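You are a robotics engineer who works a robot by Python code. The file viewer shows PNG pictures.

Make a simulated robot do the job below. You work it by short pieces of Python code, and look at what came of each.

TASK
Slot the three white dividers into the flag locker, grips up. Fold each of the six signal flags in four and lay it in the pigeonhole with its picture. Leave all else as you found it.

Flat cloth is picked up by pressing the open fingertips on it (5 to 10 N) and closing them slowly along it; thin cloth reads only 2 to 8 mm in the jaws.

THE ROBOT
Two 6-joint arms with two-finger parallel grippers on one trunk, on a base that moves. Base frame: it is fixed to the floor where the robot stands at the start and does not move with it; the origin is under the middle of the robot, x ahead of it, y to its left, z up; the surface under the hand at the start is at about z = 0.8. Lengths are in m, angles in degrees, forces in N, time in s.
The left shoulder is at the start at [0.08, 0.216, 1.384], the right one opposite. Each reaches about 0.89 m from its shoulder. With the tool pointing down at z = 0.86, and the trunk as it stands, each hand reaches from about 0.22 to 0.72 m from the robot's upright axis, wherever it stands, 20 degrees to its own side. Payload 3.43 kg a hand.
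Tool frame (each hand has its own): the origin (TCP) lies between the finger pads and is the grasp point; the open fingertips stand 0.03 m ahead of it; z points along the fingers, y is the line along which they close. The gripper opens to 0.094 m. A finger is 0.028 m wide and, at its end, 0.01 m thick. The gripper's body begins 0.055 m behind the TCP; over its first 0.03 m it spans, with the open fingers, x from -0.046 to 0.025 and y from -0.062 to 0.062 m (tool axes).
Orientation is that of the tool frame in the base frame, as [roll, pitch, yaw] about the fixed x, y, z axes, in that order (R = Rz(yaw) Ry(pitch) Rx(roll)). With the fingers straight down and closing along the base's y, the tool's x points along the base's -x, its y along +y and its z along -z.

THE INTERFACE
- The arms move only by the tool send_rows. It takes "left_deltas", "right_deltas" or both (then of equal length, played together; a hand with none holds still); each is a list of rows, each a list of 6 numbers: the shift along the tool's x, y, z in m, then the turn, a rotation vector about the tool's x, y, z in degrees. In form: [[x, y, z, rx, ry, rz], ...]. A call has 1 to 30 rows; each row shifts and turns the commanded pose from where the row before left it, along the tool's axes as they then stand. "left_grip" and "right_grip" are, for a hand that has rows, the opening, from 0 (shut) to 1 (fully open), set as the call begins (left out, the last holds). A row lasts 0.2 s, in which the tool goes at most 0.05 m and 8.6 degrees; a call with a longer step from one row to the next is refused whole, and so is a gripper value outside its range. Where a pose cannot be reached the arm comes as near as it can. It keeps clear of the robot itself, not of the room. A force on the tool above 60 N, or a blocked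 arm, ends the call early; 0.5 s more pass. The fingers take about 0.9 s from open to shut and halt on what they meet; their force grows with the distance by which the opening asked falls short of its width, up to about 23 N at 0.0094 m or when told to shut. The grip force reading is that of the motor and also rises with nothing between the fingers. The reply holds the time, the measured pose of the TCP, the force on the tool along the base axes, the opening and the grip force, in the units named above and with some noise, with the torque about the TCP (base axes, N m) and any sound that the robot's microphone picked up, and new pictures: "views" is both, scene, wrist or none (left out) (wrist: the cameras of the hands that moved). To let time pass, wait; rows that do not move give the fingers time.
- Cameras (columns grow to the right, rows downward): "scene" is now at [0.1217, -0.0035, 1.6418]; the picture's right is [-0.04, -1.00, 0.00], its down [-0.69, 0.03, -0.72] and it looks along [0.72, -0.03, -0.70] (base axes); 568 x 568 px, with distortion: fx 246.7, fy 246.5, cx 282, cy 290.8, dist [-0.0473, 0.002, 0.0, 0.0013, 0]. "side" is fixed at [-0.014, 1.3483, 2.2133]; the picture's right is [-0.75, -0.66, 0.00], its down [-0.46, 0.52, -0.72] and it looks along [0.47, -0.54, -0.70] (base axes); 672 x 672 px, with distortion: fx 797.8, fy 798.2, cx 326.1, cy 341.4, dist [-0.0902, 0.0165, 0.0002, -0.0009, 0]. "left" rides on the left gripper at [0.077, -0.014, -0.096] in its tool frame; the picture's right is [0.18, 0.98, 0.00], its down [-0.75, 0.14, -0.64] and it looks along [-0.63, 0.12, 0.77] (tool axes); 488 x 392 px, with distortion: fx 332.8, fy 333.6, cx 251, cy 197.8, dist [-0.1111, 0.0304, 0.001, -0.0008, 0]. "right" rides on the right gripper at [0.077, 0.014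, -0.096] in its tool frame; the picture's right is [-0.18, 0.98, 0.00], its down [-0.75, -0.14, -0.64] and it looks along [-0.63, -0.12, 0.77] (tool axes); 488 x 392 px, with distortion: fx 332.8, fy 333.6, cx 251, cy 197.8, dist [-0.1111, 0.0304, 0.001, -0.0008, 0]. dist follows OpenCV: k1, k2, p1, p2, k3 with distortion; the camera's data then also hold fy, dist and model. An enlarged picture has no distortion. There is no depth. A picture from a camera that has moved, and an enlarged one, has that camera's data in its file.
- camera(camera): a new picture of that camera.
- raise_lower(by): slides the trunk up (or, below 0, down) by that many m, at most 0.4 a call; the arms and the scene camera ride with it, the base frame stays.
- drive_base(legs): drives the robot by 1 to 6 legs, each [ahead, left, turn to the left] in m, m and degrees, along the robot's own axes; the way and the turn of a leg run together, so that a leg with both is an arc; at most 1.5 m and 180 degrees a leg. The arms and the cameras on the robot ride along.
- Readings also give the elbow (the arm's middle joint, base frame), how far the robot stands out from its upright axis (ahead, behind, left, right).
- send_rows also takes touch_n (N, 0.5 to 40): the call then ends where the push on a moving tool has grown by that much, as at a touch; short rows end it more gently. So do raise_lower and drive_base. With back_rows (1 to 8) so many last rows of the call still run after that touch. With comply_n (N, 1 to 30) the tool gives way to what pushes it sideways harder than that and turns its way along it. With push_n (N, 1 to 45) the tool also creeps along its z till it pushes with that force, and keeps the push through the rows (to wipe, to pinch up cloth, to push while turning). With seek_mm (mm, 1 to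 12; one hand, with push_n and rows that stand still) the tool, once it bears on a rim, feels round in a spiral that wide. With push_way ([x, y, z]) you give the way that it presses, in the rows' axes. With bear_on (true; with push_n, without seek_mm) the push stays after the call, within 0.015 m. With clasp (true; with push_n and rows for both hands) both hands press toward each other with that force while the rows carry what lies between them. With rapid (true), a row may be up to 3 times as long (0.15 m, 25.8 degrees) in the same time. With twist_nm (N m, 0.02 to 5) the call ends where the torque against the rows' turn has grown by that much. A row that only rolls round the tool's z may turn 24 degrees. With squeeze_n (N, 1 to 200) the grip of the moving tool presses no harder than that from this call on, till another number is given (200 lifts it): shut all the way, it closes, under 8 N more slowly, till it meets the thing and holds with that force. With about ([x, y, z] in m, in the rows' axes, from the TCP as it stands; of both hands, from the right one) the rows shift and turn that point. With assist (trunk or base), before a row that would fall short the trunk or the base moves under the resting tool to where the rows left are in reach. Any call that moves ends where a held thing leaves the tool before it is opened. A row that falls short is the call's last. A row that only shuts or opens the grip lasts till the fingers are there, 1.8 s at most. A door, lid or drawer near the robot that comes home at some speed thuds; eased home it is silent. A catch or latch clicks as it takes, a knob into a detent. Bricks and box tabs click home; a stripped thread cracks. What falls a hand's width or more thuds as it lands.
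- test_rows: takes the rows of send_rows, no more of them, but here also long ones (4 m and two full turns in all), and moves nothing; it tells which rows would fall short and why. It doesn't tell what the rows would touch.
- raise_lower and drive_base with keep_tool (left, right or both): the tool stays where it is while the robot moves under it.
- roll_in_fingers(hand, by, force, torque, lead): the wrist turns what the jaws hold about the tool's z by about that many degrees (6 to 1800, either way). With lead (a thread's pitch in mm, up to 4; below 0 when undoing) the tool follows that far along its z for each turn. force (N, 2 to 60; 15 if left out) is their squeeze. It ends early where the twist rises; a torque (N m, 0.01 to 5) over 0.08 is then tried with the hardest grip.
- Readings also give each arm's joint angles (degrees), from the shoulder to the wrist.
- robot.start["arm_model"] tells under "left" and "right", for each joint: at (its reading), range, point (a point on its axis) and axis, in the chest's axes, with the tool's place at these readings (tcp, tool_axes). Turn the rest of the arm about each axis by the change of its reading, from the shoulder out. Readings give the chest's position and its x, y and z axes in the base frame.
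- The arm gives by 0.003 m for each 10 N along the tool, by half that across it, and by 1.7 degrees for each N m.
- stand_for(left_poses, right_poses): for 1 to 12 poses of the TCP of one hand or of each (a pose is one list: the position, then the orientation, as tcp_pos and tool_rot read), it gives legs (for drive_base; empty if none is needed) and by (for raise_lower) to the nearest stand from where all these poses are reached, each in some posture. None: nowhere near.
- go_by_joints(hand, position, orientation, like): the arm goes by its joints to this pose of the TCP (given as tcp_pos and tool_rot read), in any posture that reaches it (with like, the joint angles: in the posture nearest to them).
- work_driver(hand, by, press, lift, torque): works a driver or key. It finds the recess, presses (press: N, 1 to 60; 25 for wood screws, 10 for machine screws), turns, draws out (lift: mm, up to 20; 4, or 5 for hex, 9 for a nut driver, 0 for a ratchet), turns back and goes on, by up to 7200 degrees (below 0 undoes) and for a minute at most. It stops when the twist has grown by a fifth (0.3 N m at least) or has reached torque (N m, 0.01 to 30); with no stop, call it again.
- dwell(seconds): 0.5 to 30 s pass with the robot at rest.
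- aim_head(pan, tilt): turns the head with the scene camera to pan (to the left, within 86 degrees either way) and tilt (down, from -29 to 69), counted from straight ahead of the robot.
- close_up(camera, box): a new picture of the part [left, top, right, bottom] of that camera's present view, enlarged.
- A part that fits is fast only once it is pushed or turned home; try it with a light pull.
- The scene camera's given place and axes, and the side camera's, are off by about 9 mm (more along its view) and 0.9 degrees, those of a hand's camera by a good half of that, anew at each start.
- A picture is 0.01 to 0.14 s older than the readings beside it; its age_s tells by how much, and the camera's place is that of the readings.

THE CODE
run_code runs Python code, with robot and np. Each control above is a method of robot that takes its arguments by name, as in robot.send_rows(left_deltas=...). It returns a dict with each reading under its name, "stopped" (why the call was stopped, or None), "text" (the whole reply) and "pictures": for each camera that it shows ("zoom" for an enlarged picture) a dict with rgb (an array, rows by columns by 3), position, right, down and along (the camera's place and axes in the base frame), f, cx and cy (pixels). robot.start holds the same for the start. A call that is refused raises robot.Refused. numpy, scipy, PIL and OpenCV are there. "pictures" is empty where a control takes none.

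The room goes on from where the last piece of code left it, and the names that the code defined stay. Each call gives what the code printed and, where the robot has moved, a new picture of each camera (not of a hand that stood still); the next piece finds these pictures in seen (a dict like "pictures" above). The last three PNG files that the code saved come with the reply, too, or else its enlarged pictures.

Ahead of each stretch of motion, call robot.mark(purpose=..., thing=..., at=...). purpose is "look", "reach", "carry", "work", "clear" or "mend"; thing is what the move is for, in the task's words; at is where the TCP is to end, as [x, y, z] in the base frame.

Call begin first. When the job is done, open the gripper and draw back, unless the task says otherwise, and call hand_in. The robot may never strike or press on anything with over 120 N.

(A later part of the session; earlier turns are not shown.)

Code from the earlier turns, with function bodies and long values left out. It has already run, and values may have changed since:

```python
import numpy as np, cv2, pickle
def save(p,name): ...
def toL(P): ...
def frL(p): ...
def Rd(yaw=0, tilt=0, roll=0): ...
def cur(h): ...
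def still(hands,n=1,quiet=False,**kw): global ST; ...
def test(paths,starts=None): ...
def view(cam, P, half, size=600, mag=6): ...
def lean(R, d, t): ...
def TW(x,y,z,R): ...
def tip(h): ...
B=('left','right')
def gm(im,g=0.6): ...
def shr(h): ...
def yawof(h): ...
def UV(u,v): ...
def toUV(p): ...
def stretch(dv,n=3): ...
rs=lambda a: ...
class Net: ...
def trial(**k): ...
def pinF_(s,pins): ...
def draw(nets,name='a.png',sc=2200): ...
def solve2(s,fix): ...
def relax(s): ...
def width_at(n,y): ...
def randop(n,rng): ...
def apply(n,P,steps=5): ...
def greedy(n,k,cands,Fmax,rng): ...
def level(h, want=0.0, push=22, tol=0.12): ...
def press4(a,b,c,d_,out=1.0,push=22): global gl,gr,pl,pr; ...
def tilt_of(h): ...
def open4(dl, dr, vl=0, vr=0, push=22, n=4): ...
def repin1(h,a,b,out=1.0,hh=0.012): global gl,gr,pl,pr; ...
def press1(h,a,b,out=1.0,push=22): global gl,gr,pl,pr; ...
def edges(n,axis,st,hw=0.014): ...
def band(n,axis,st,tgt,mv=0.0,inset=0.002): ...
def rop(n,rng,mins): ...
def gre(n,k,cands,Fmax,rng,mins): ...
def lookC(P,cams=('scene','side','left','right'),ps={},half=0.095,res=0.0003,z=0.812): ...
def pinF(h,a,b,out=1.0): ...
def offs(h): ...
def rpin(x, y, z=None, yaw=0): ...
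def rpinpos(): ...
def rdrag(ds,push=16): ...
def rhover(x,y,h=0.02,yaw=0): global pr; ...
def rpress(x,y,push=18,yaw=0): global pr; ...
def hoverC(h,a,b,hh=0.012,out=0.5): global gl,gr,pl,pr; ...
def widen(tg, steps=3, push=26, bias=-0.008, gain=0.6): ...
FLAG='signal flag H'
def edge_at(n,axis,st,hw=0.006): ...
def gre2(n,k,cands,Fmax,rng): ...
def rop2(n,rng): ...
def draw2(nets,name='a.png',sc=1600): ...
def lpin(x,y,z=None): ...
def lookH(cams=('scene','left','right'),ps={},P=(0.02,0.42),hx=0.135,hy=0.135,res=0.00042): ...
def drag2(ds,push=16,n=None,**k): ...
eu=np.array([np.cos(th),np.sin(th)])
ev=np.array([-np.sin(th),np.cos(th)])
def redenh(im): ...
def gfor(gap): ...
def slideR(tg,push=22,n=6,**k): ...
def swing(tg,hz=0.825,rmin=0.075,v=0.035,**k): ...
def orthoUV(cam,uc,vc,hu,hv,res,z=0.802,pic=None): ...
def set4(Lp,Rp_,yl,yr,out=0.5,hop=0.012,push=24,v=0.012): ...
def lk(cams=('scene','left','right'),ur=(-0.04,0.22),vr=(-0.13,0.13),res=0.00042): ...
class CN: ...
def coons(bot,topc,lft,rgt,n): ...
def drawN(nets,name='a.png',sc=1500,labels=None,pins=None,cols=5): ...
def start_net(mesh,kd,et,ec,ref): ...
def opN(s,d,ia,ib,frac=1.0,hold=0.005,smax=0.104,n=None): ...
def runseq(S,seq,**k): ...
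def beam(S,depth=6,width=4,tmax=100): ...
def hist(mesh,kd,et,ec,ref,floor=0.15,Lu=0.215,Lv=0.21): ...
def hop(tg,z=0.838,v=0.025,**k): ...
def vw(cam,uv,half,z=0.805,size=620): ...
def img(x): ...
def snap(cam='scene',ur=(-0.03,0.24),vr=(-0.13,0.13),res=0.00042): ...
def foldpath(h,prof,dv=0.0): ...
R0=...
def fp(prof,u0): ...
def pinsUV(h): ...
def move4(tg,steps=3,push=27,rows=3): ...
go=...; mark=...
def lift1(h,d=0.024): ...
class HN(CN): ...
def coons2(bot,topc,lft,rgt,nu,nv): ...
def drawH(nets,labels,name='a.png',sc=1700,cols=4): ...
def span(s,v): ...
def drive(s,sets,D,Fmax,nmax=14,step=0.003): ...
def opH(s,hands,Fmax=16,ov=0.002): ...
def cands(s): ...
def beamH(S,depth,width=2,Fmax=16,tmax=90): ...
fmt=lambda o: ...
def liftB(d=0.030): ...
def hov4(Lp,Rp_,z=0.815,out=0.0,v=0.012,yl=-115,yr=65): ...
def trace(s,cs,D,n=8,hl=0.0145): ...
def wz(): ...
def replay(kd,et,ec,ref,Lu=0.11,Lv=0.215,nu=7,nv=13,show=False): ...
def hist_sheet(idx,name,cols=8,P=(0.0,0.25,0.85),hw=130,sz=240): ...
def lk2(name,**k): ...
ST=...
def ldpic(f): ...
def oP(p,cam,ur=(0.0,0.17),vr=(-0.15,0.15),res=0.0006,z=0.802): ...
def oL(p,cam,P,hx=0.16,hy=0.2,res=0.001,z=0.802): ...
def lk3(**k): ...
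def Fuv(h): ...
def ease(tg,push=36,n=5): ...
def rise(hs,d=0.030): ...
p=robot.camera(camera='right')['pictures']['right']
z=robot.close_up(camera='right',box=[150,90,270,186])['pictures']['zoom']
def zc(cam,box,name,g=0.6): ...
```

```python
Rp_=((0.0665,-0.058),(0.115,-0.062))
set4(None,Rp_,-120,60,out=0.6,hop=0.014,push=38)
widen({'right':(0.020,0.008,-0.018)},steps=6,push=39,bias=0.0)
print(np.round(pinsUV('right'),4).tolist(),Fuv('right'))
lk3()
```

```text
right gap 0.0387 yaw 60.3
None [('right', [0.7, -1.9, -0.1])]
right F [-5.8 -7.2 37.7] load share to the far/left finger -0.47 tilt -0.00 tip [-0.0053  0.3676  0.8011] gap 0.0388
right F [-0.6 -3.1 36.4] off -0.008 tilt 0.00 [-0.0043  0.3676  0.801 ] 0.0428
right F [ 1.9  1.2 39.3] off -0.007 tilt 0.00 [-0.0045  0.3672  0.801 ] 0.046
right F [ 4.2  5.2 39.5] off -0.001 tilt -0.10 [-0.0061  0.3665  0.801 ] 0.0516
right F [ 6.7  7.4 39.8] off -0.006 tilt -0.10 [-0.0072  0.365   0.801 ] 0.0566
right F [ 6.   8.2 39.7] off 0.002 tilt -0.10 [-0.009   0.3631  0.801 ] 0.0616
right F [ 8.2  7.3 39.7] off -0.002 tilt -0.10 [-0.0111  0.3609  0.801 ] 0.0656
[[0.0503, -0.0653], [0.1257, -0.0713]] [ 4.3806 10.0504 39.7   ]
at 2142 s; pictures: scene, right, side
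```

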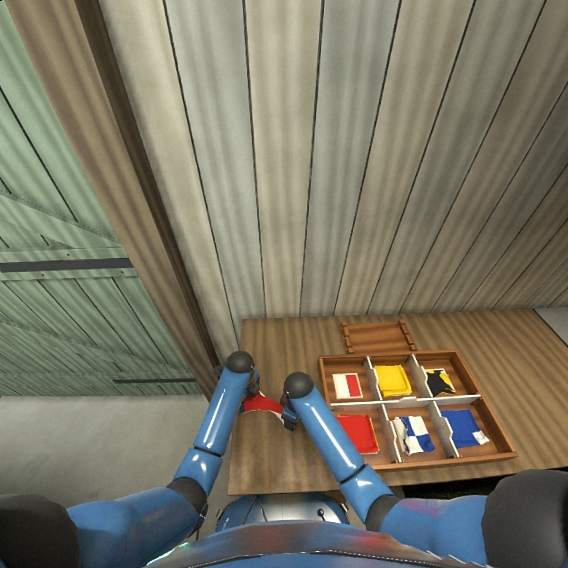

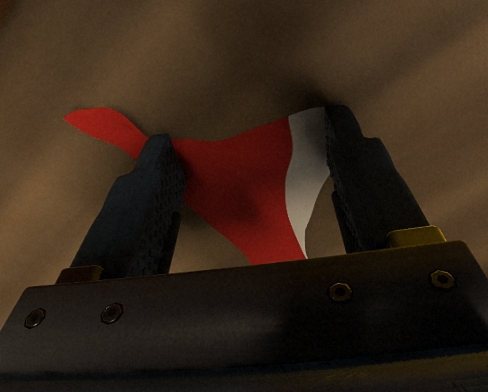

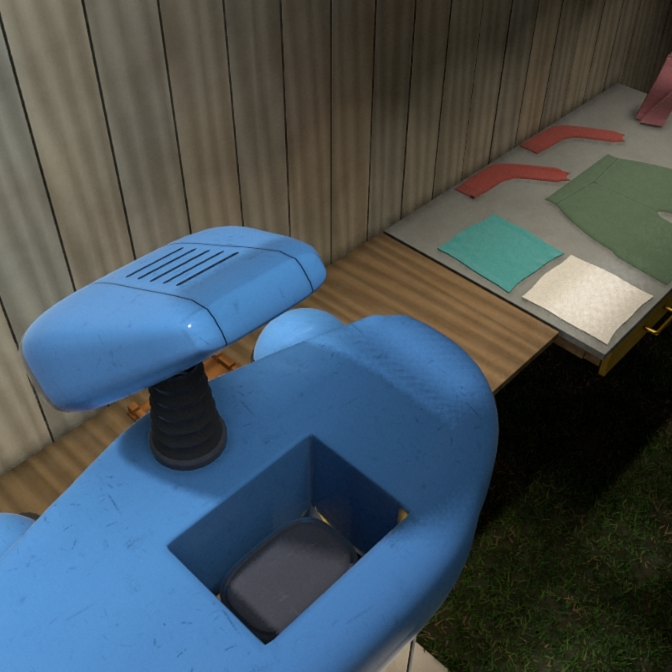

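View /workdir/runs/start0/w30.png

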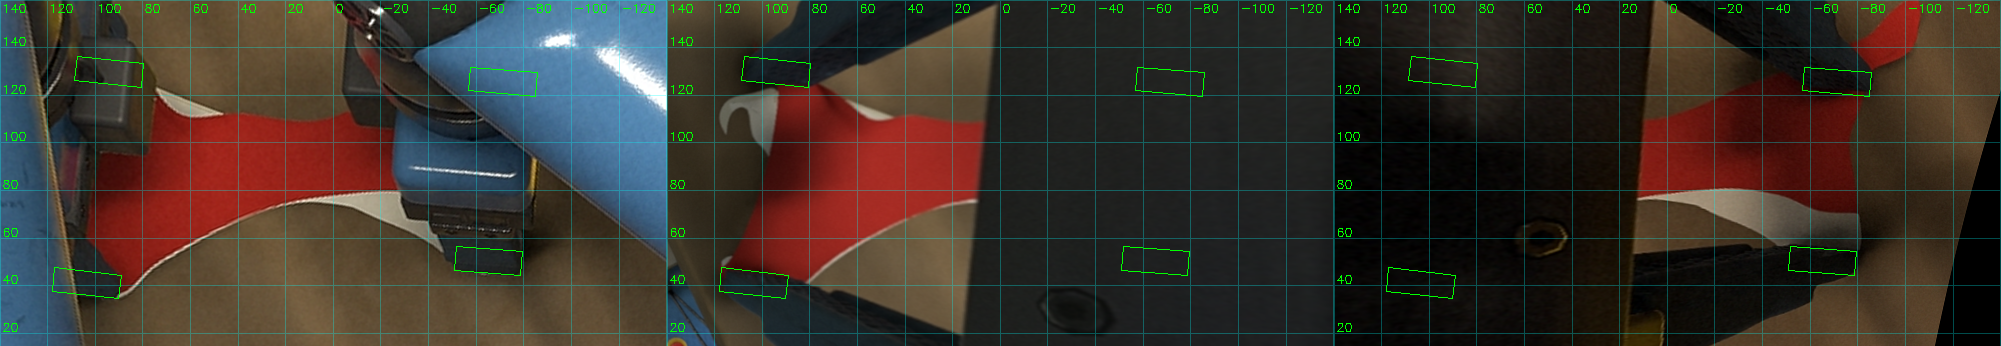

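```python
widen({'right':(0.012,0.0,-0.024)},steps=6,push=39,bias=0.0)
print(np.round(pinsUV('right'),4).tolist(),Fuv('right'))
lk3(ur=(0.015,0.17))
```

```text
right F [ 7.9 10.6 37.9] off -0.000 tilt -0.10 [-0.0132  0.3582  0.801 ] 0.0672
right F [ 8.2 11.2 37. ] off 0.002 tilt -0.10 [-0.0151  0.356   0.801 ] 0.0688
right F [ 8.2 13.3 37.6] off 0.004 tilt -0.10 [-0.017   0.3535  0.801 ] 0.0708
right F [ 9.  14.8 38.7] off -0.000 tilt 0.00 [-0.0197  0.3499  0.801 ] 0.073
right F [ 9.1 15.  40.6] off 0.004 tilt -0.10 [-0.022   0.3469  0.801 ] 0.075
right F [11.4 13.2 37.2] off -0.011 tilt 0.00 [-0.0246  0.3435  0.8009] 0.0768
[[0.0399, -0.086], [0.1264, -0.0934]] [ 4.7344 16.8153 37.2   ]
at 2148 s; pictures: scene, right, side
```

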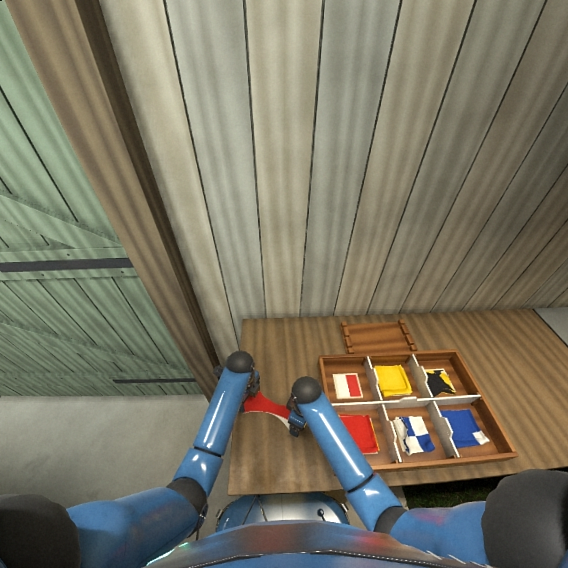

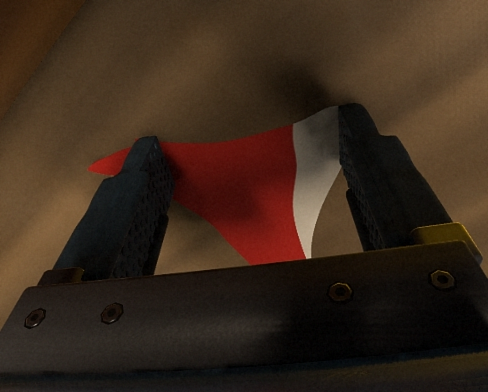

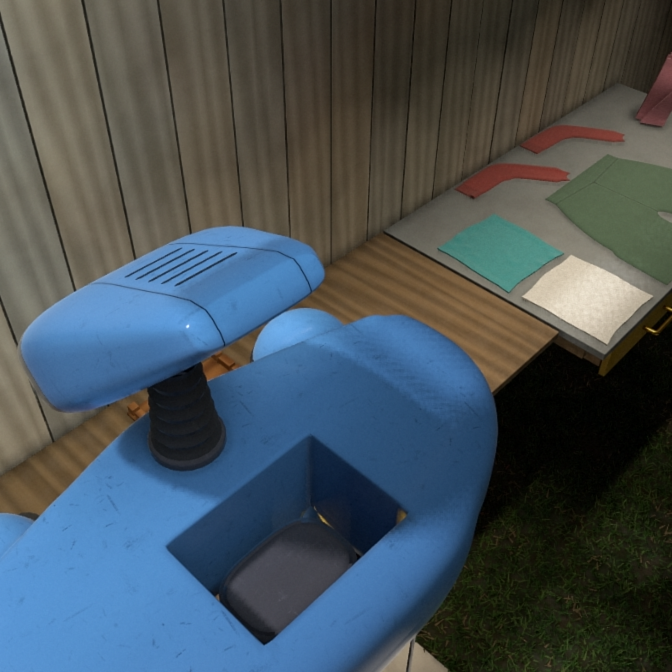

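View /workdir/runs/start0/w31.png

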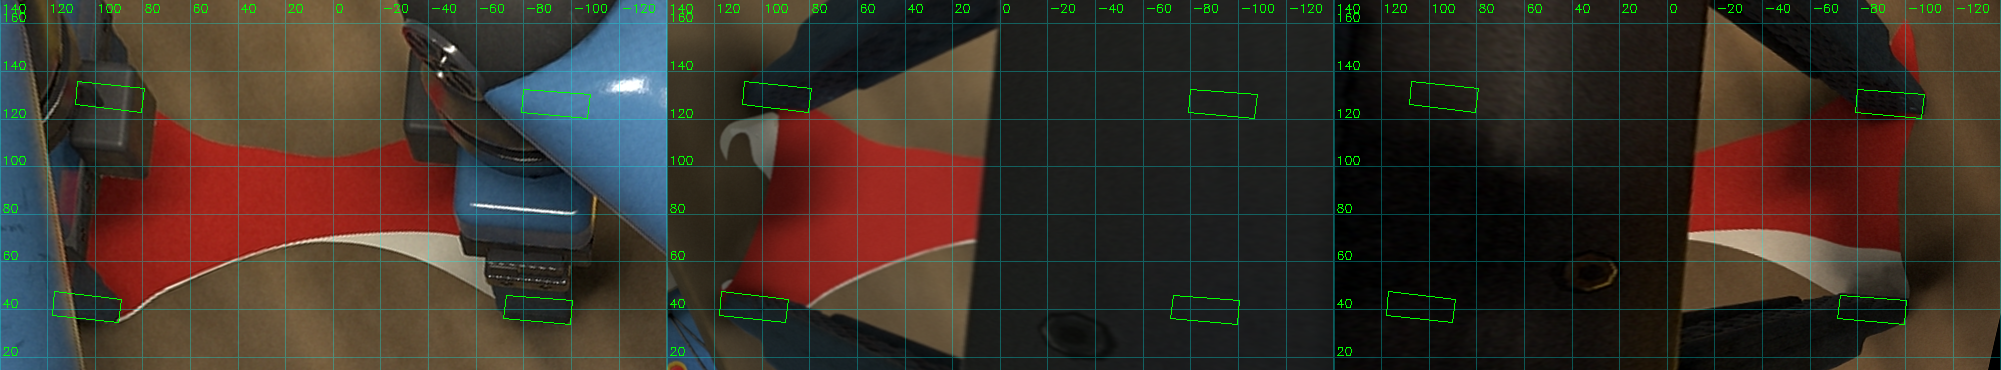

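```python
ease({'right':(0.0,0.015,-0.007)})
go({'left':[cur('left')]},n=2,push_n=36,quiet=True,left_grip=gfor(ST['left_finger_gap']-0.006)) if False else None
still(['left'],n=3,push_n=36,quiet=True,left_grip=gfor(ST['left_finger_gap']-0.006))
rise(['left','right'],0.032)
lk3(ur=(0.015,0.18))
```

```text
right eased [ -1.3 -11.2  36. ] [[0.0428, -0.0704], [0.1225, -0.0777]]
lifted [('left', [[0.0408, 0.1054], [0.1235, 0.0966]], np.float64(0.8139)), ('right', [[0.0432, -0.0725], [0.1229, -0.0793]], np.float64(0.8174))] stopped in row 5 (left hand): the held thing left the tool; the commanded pose is now the measured one
at 2152 s; pictures: scene, right, left, side
```

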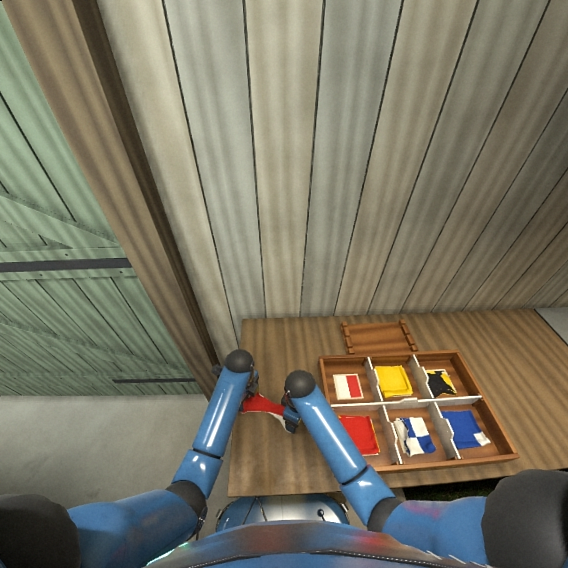

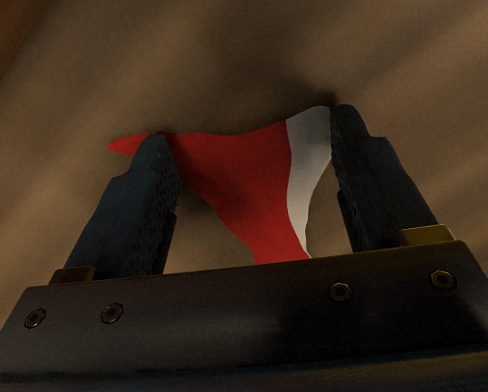

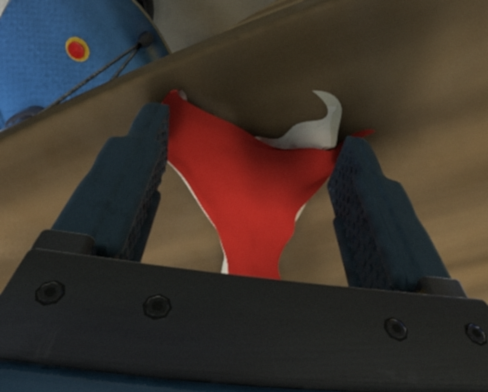

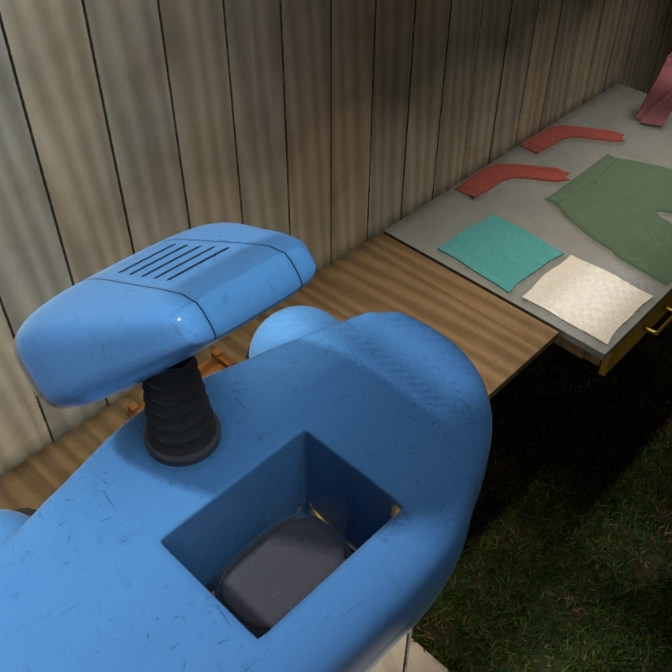

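View /workdir/runs/start0/w32.png

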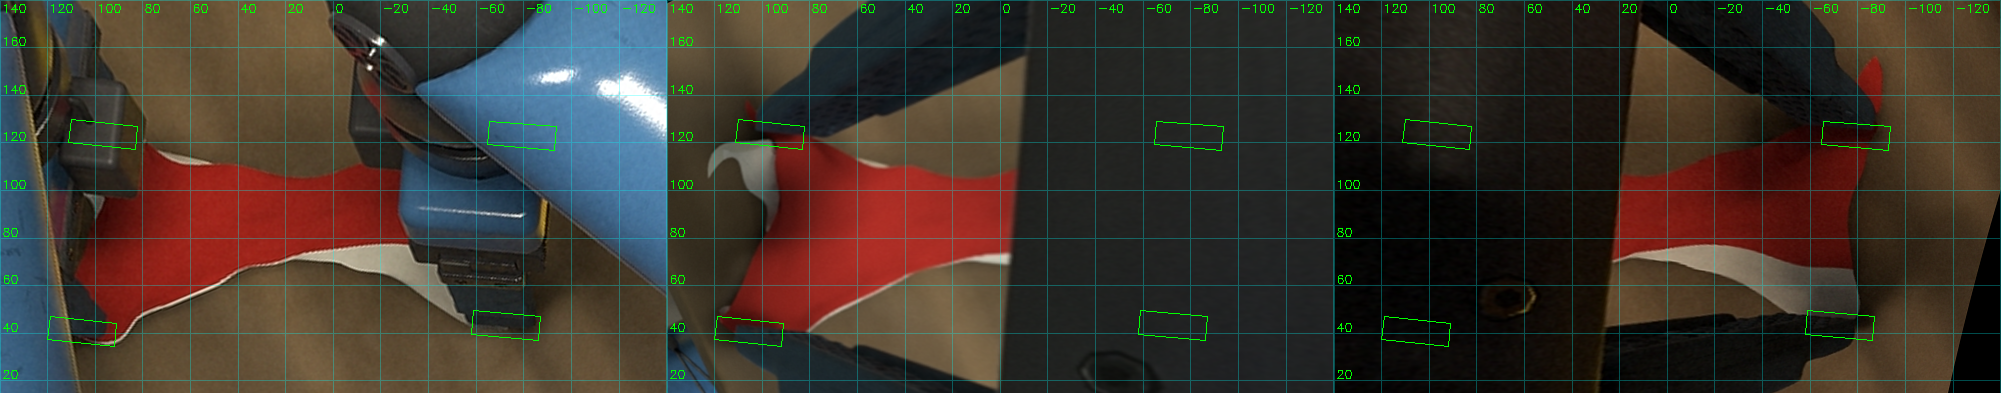

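```python
hov4(((0.117,0.101),(0.148,0.098)),((0.130,-0.082),(0.164,-0.085)),z=0.816,out=0.0,yl=-120,yr=60,v=0.02)
lk3(ur=(0.06,0.19),vr=(-0.13,0.14),res=0.0004)
```

```text
None [(np.float64(0.8166), [[0.117, 0.1013], [0.1478, 0.0982]]), (np.float64(0.8178), [[0.1276, -0.0849], [0.1615, -0.0878]])]
at 2155 s; pictures: scene, right, left, side
```

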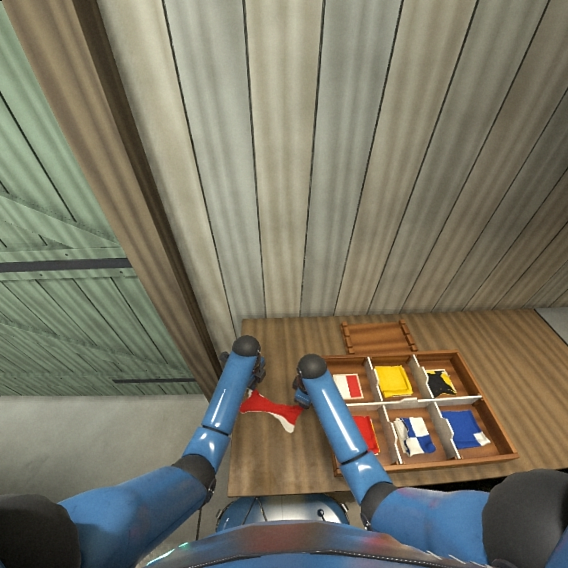

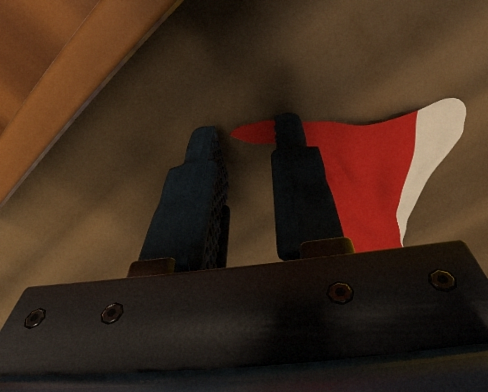

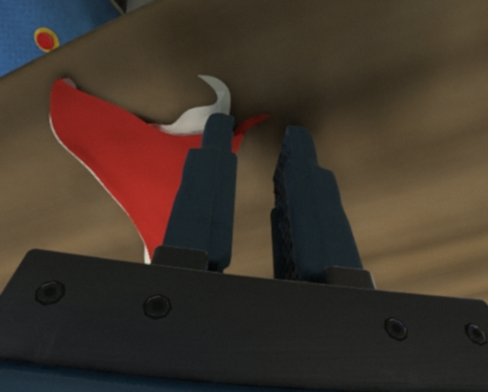

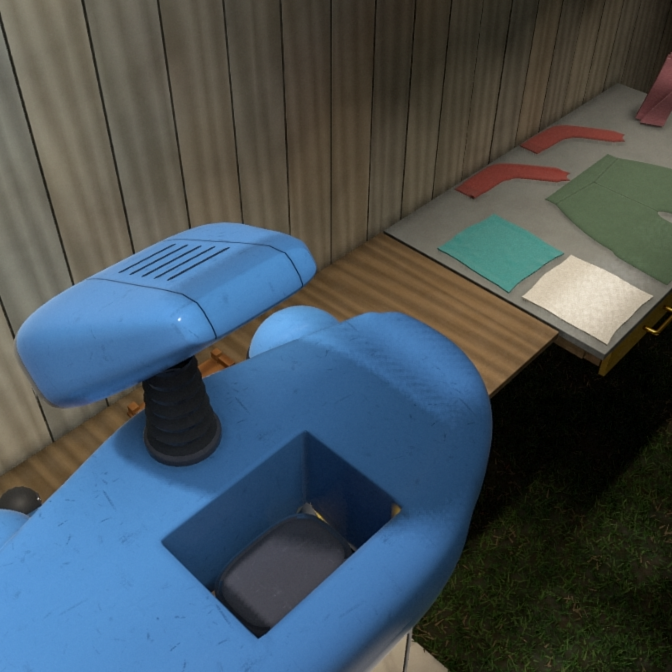

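View /workdir/runs/start0/w33.png

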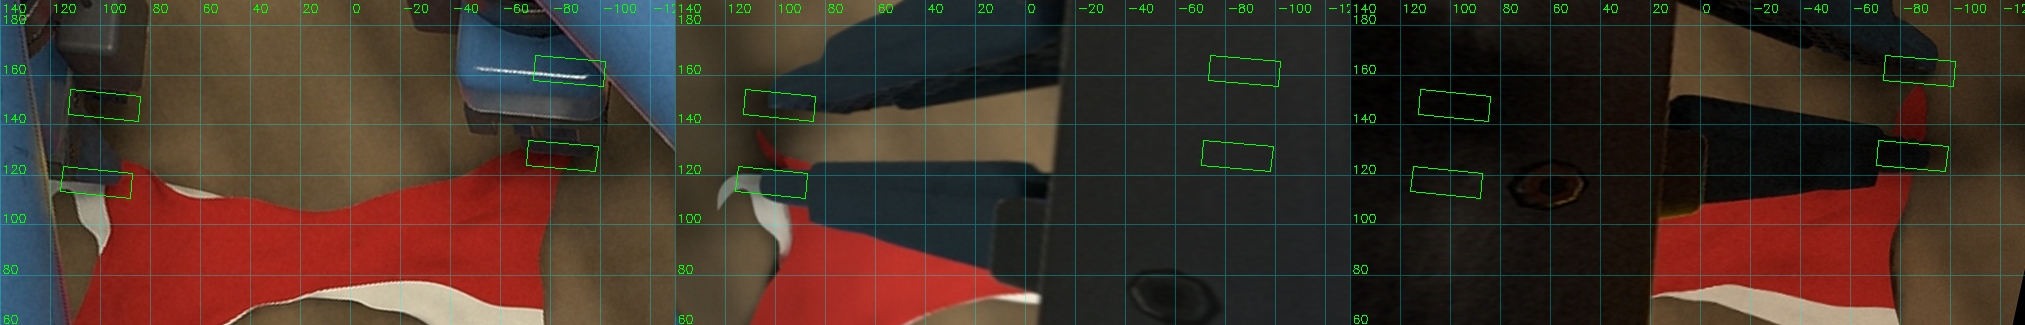

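```python
set4(((0.116,0.099),(0.146,0.096)),((0.129,-0.082),(0.162,-0.085)),-120,60,out=0.0,hop=0.008,push=7)
mark('reach',FLAG,(tip('right')[0],tip('right')[1],0.831))
still(B,n=9,quiet=True,push_n=6,squeeze_n=7.5,left_grip=0.0,right_grip=0.0)
print([(ST[h+'_finger_gap'],ST[h+'_ft_force']) for h in B])
still(B,n=4,quiet=True,squeeze_n=22,left_grip=0.0,right_grip=0.0)
print([(ST[h+'_finger_gap'],ST[h+'_ft_force'],toUV(tip(h)).round(4),tip(h)[2].round(4)) for h in B],ST['stopped'])
E3=np.r_[eu,0][:2]
def flipp(h,prof):
    t=T0[h]; ws=[]
    for (u,z,ln) in prof:
        c=UV(u+t[0]-0.138,t[1]); ws.append(TW(c[0],c[1],z,lean(R0[h],eu,ln) if ln else R0[h]))
    return ws
T0={h:toUV(tip(h)) for h in B}; R0={h:Rd(yawof(h)) for h in B}
prof1=[(0.138,0.82,0),(0.135,0.86,8),(0.135,0.905,22)]
prof2=[(0.115,0.905,30),(0.085,0.885,34),(0.058,0.855,34),(0.04,0.828,30),(0.032,0.812,26)]
r=test({h:flipp(h,prof1+prof2) for h in B})
```

```text
left gap 0.0201 yaw -120.7
right gap 0.0231 yaw 59.8
None [('left', [0.1, 1.4, -1.0]), ('right', [0.8, 0.0, 2.3])]
left F [-0.9  2.   6.6] load share to the far/left finger 1.79 tilt 0.10 tip [0.0984 0.4927 0.8013] gap 0.0212
right F [-1.3 -3.3  7.3] load share to the far/left finger -2.35 tilt 0.10 tip [0.0344 0.3232 0.801 ] gap 0.0242
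[(0.0, [-0.2, 3.0, 3.6]), (0.0018, [-0.6, -2.6, 9.1])]
[(0.0, [-0.4, 3.2, 4.7], array([0.1318, 0.0971]), np.float64(0.8013)), (0.0016, [-0.4, -2.7, 8.2], array([ 0.1455, -0.0831]), np.float64(0.8009))] None
every row is in reach
at 2161 s; pictures: scene, right, left, side
```

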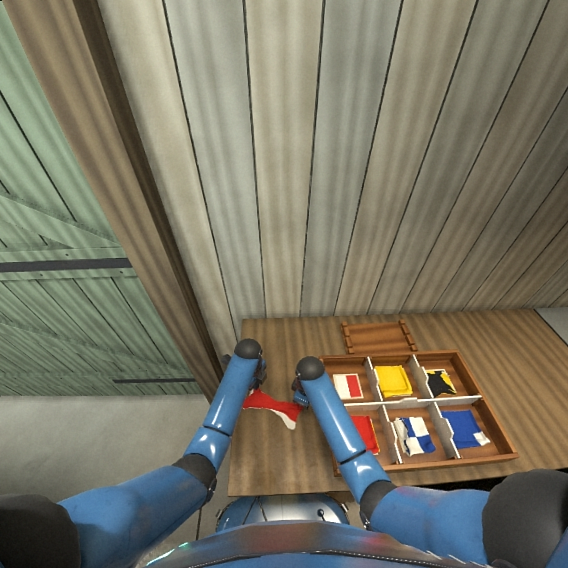

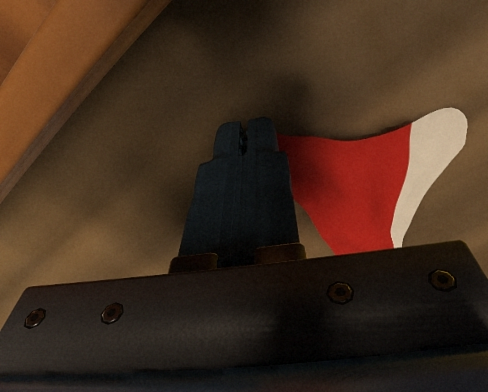

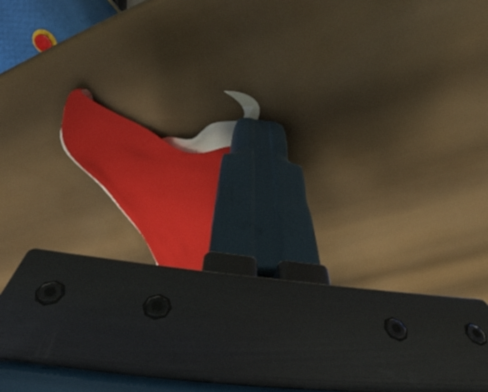

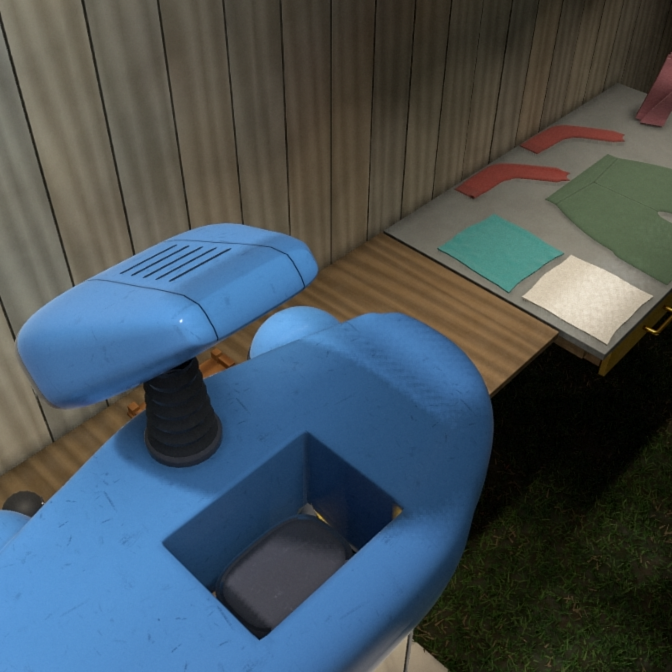

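```python
mark('mend',FLAG,(*UV(0.136,0.097),0.86))
go({h:flipp(h,[(0.138,0.818,0),(0.136,0.835,3)]) for h in B},v=0.012,quiet=True)
print(ST['stopped'],[(ST[h+'_finger_gap']) for h in B])
def pics3(name,P=None,half=0.16):
    ims=[cv2.resize(view('scene',frL([*(UV(0.09,0.01) if P is None else P),0.83]),half,size=600)['rgb'],(588,588))]
    for c in B:
        p=robot.camera(camera=c)['pictures'][c]; ims.append(cv2.resize(gm(p['rgb'],0.7),(732,588),interpolation=cv2.INTER_CUBIC))
    save(np.hstack(ims),name)
pics3('p1.png')
```

```text
None [0.0, 0.0016]
at 2163 s; pictures: scene, right, left, side
```

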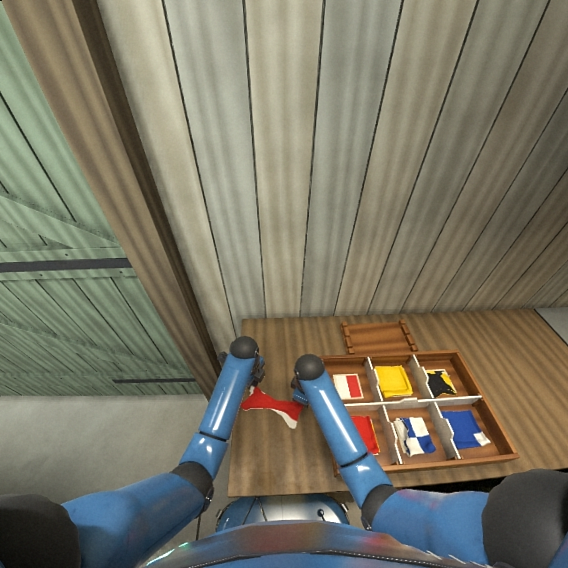

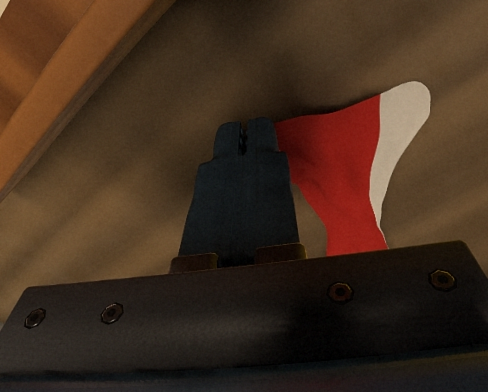

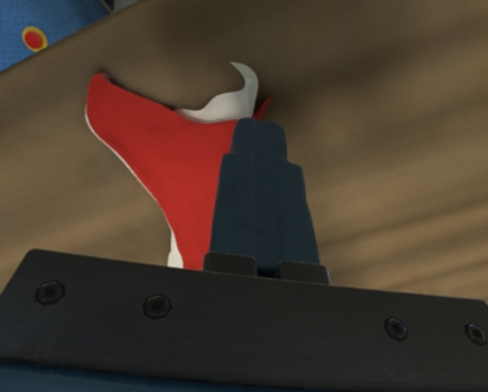

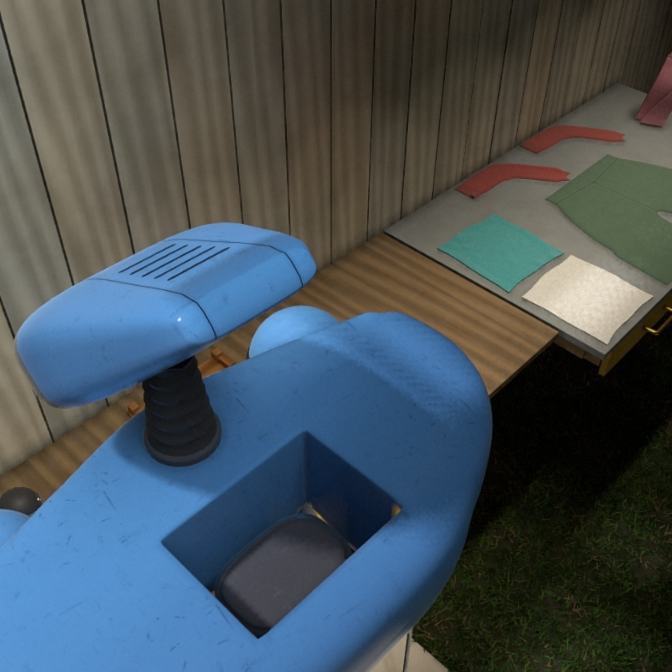

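View /workdir/runs/start0/p1.png

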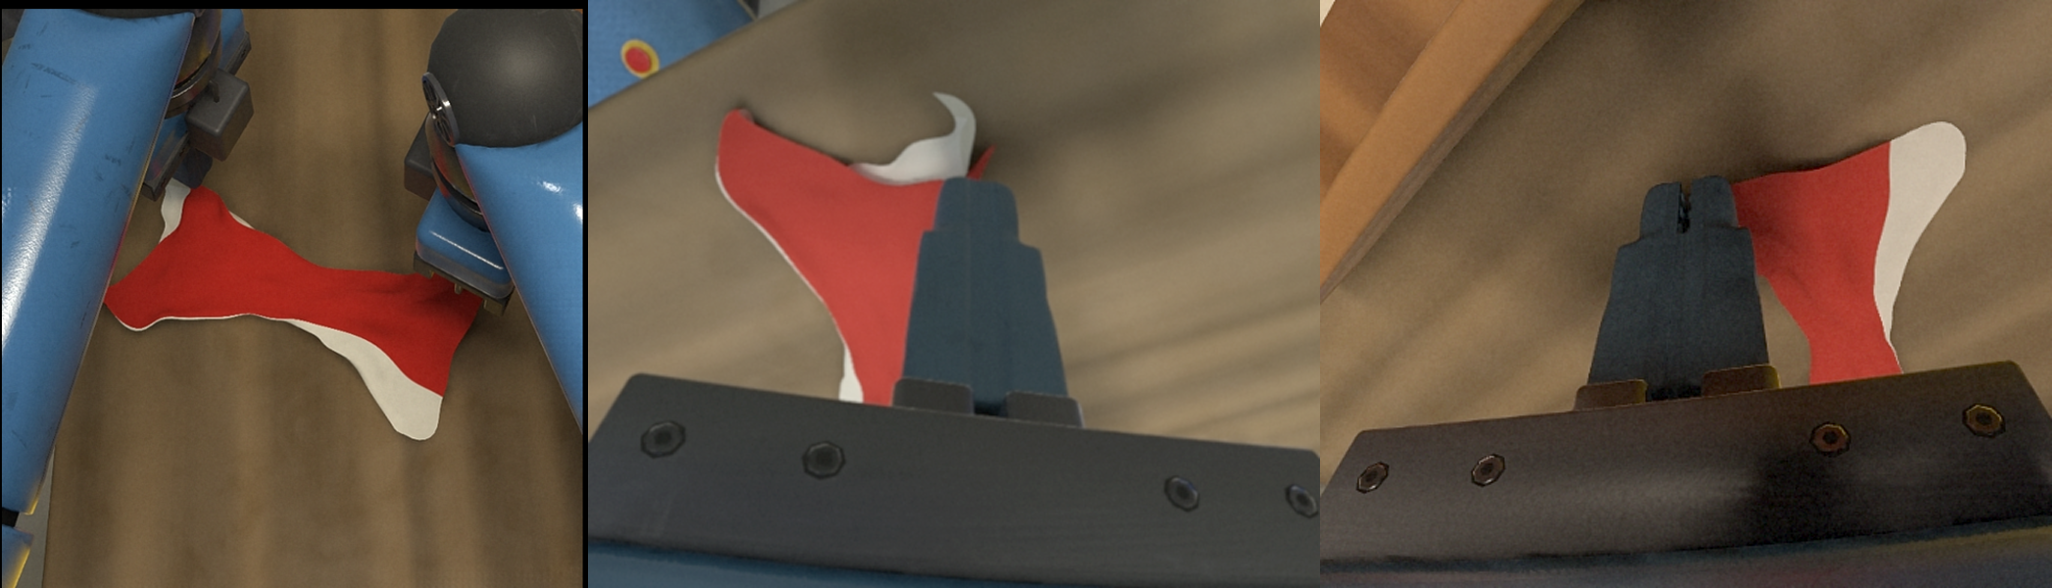

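```python
hov4(((0.114,0.094),(0.150,0.091)),None,z=0.816,out=0.0,yl=-120,v=0.012)
lk3(ur=(0.04,0.18),vr=(0.0,0.14),res=0.00025,cams=('scene','left'))
```

```text
None [(np.float64(0.8152), [[0.1143, 0.094], [0.1502, 0.0911]])]
at 2164 s; pictures: scene, left, side, w34.png
```

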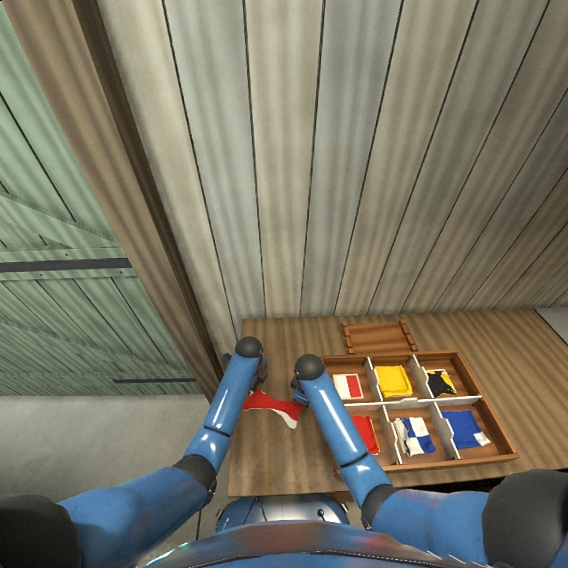

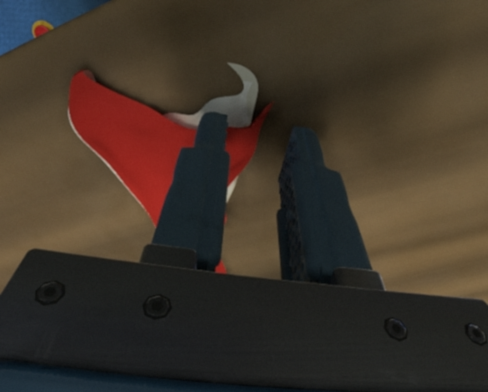

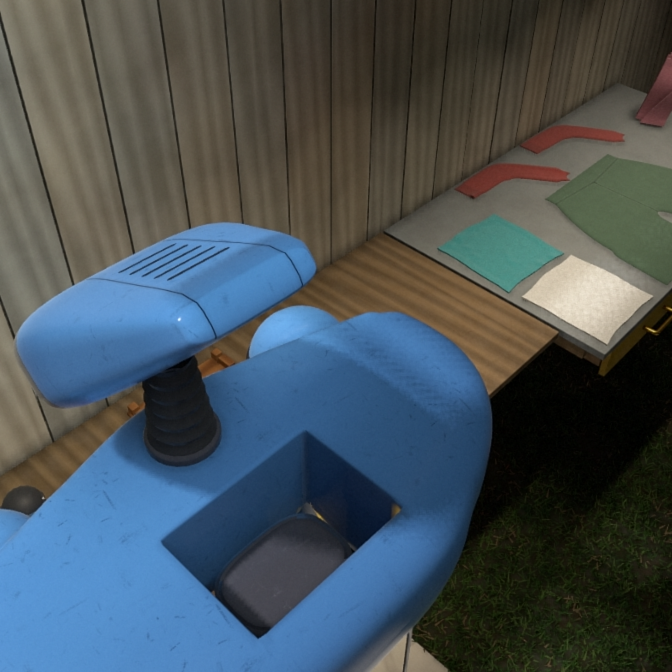

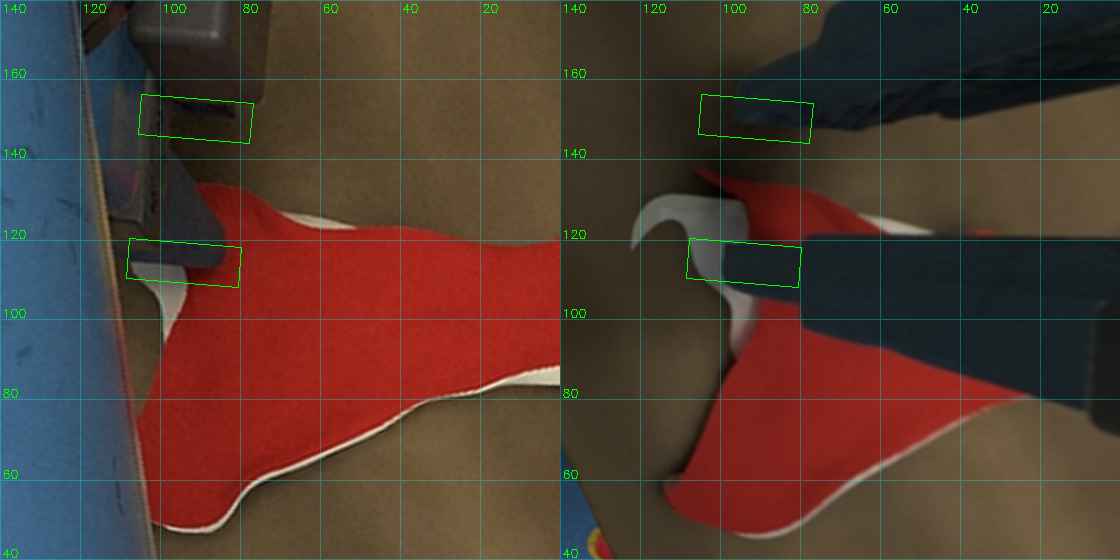

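View /workdir/runs/start0/w34.png

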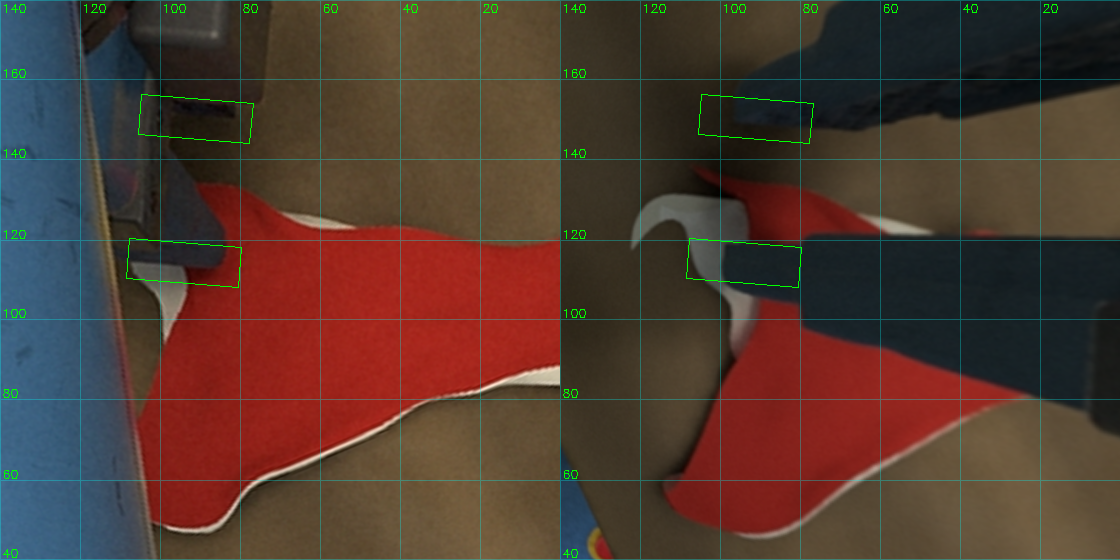

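```python
set4(((0.101,0.092),(0.131,0.0895)),None,-120,60,out=0.0,hop=0.010,push=11)
still(['left'],n=9,quiet=True,push_n=10,squeeze_n=7.5,left_grip=0.0)
still(['left'],n=3,quiet=True,squeeze_n=22,left_grip=0.0)
print(ST['left_finger_gap'],ST['left_ft_force'])
T0['left']=toUV(tip('left')); R0['left']=Rd(yawof('left')); print(T0)
mark('mend',FLAG,(*UV(0.12,0.09),0.86))
go({'left':flipp('left',[(0.138,0.818,0),(0.140,0.835,3)])},v=0.012,quiet=True)
print(ST['stopped'],[(ST[h+'_finger_gap']) for h in B])
pics3('p2.png')
```

```text
left gap 0.0201 yaw -119.8
None [('left', [0.5, 0.1, -1.5])]
left F [0.  2.6 9.7] load share to the far/left finger 0.76 tilt 0.30 tip [0.0818 0.493  0.8012] gap 0.0198
0.0 [1.4, 3.1, 10.1]
{'left': array([0.1179, 0.0907]), 'right': array([ 0.1455, -0.0831])}
None [0.0, 0.0016]
at 2171 s; pictures: scene, left, side
```

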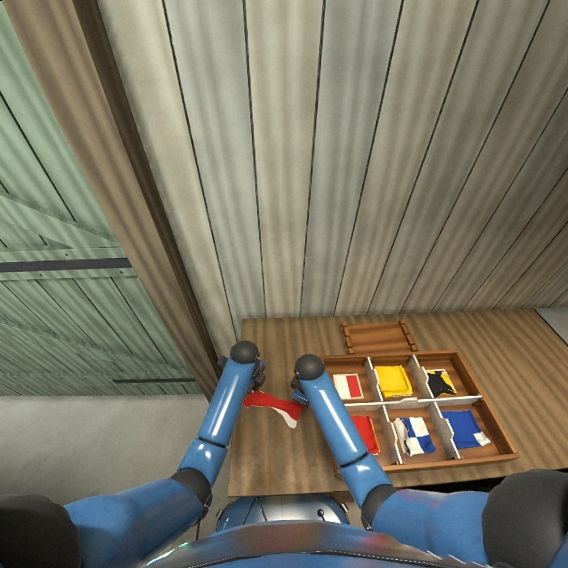

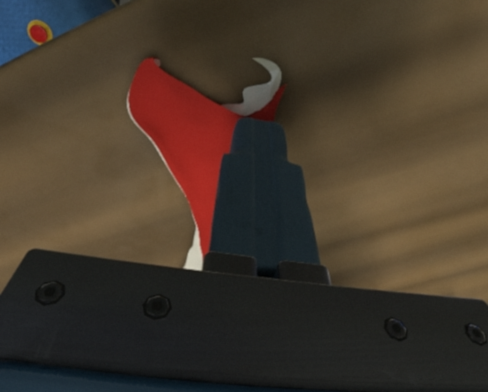

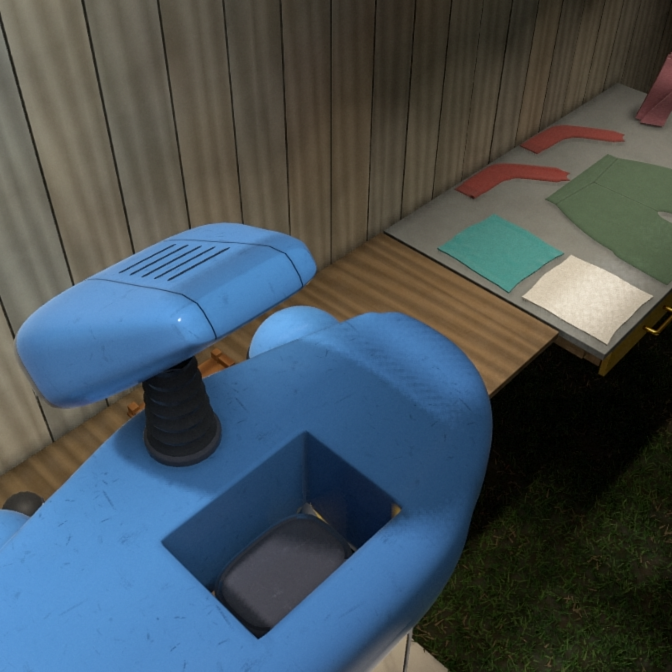

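```python
RR0=R0['right']
def RW(u,v,z,ln=0,lv=0):
    R=RR0
    if ln: R=lean(R,eu,ln)
    if lv: R=lean(R,ev,lv)
    c=UV(u,v); return TW(c[0],c[1],z,R)
cL=UV(-0.04,0.125); cM=UV(0.06,0.115)
pl=[TW(cM[0],cM[1],0.862,R0['left']),TW(cL[0],cL[1],0.875,Rd(-85))]
pr=[RW(0.143,-0.060,0.866,5),RW(0.142,-0.012,0.890,8)]
r=test({'left':pl,'right':pr})
mark('work',FLAG,toL(pr[-1][0]))
if r['text'].startswith('every'):
    go({'left':pl,'right':pr},v=0.016,quiet=True,left_grip=0.3); print(ST['stopped'])
pics3('p3.png')
```

```text
every row is in reach
None
at 2175 s; pictures: scene, right, left, side
```

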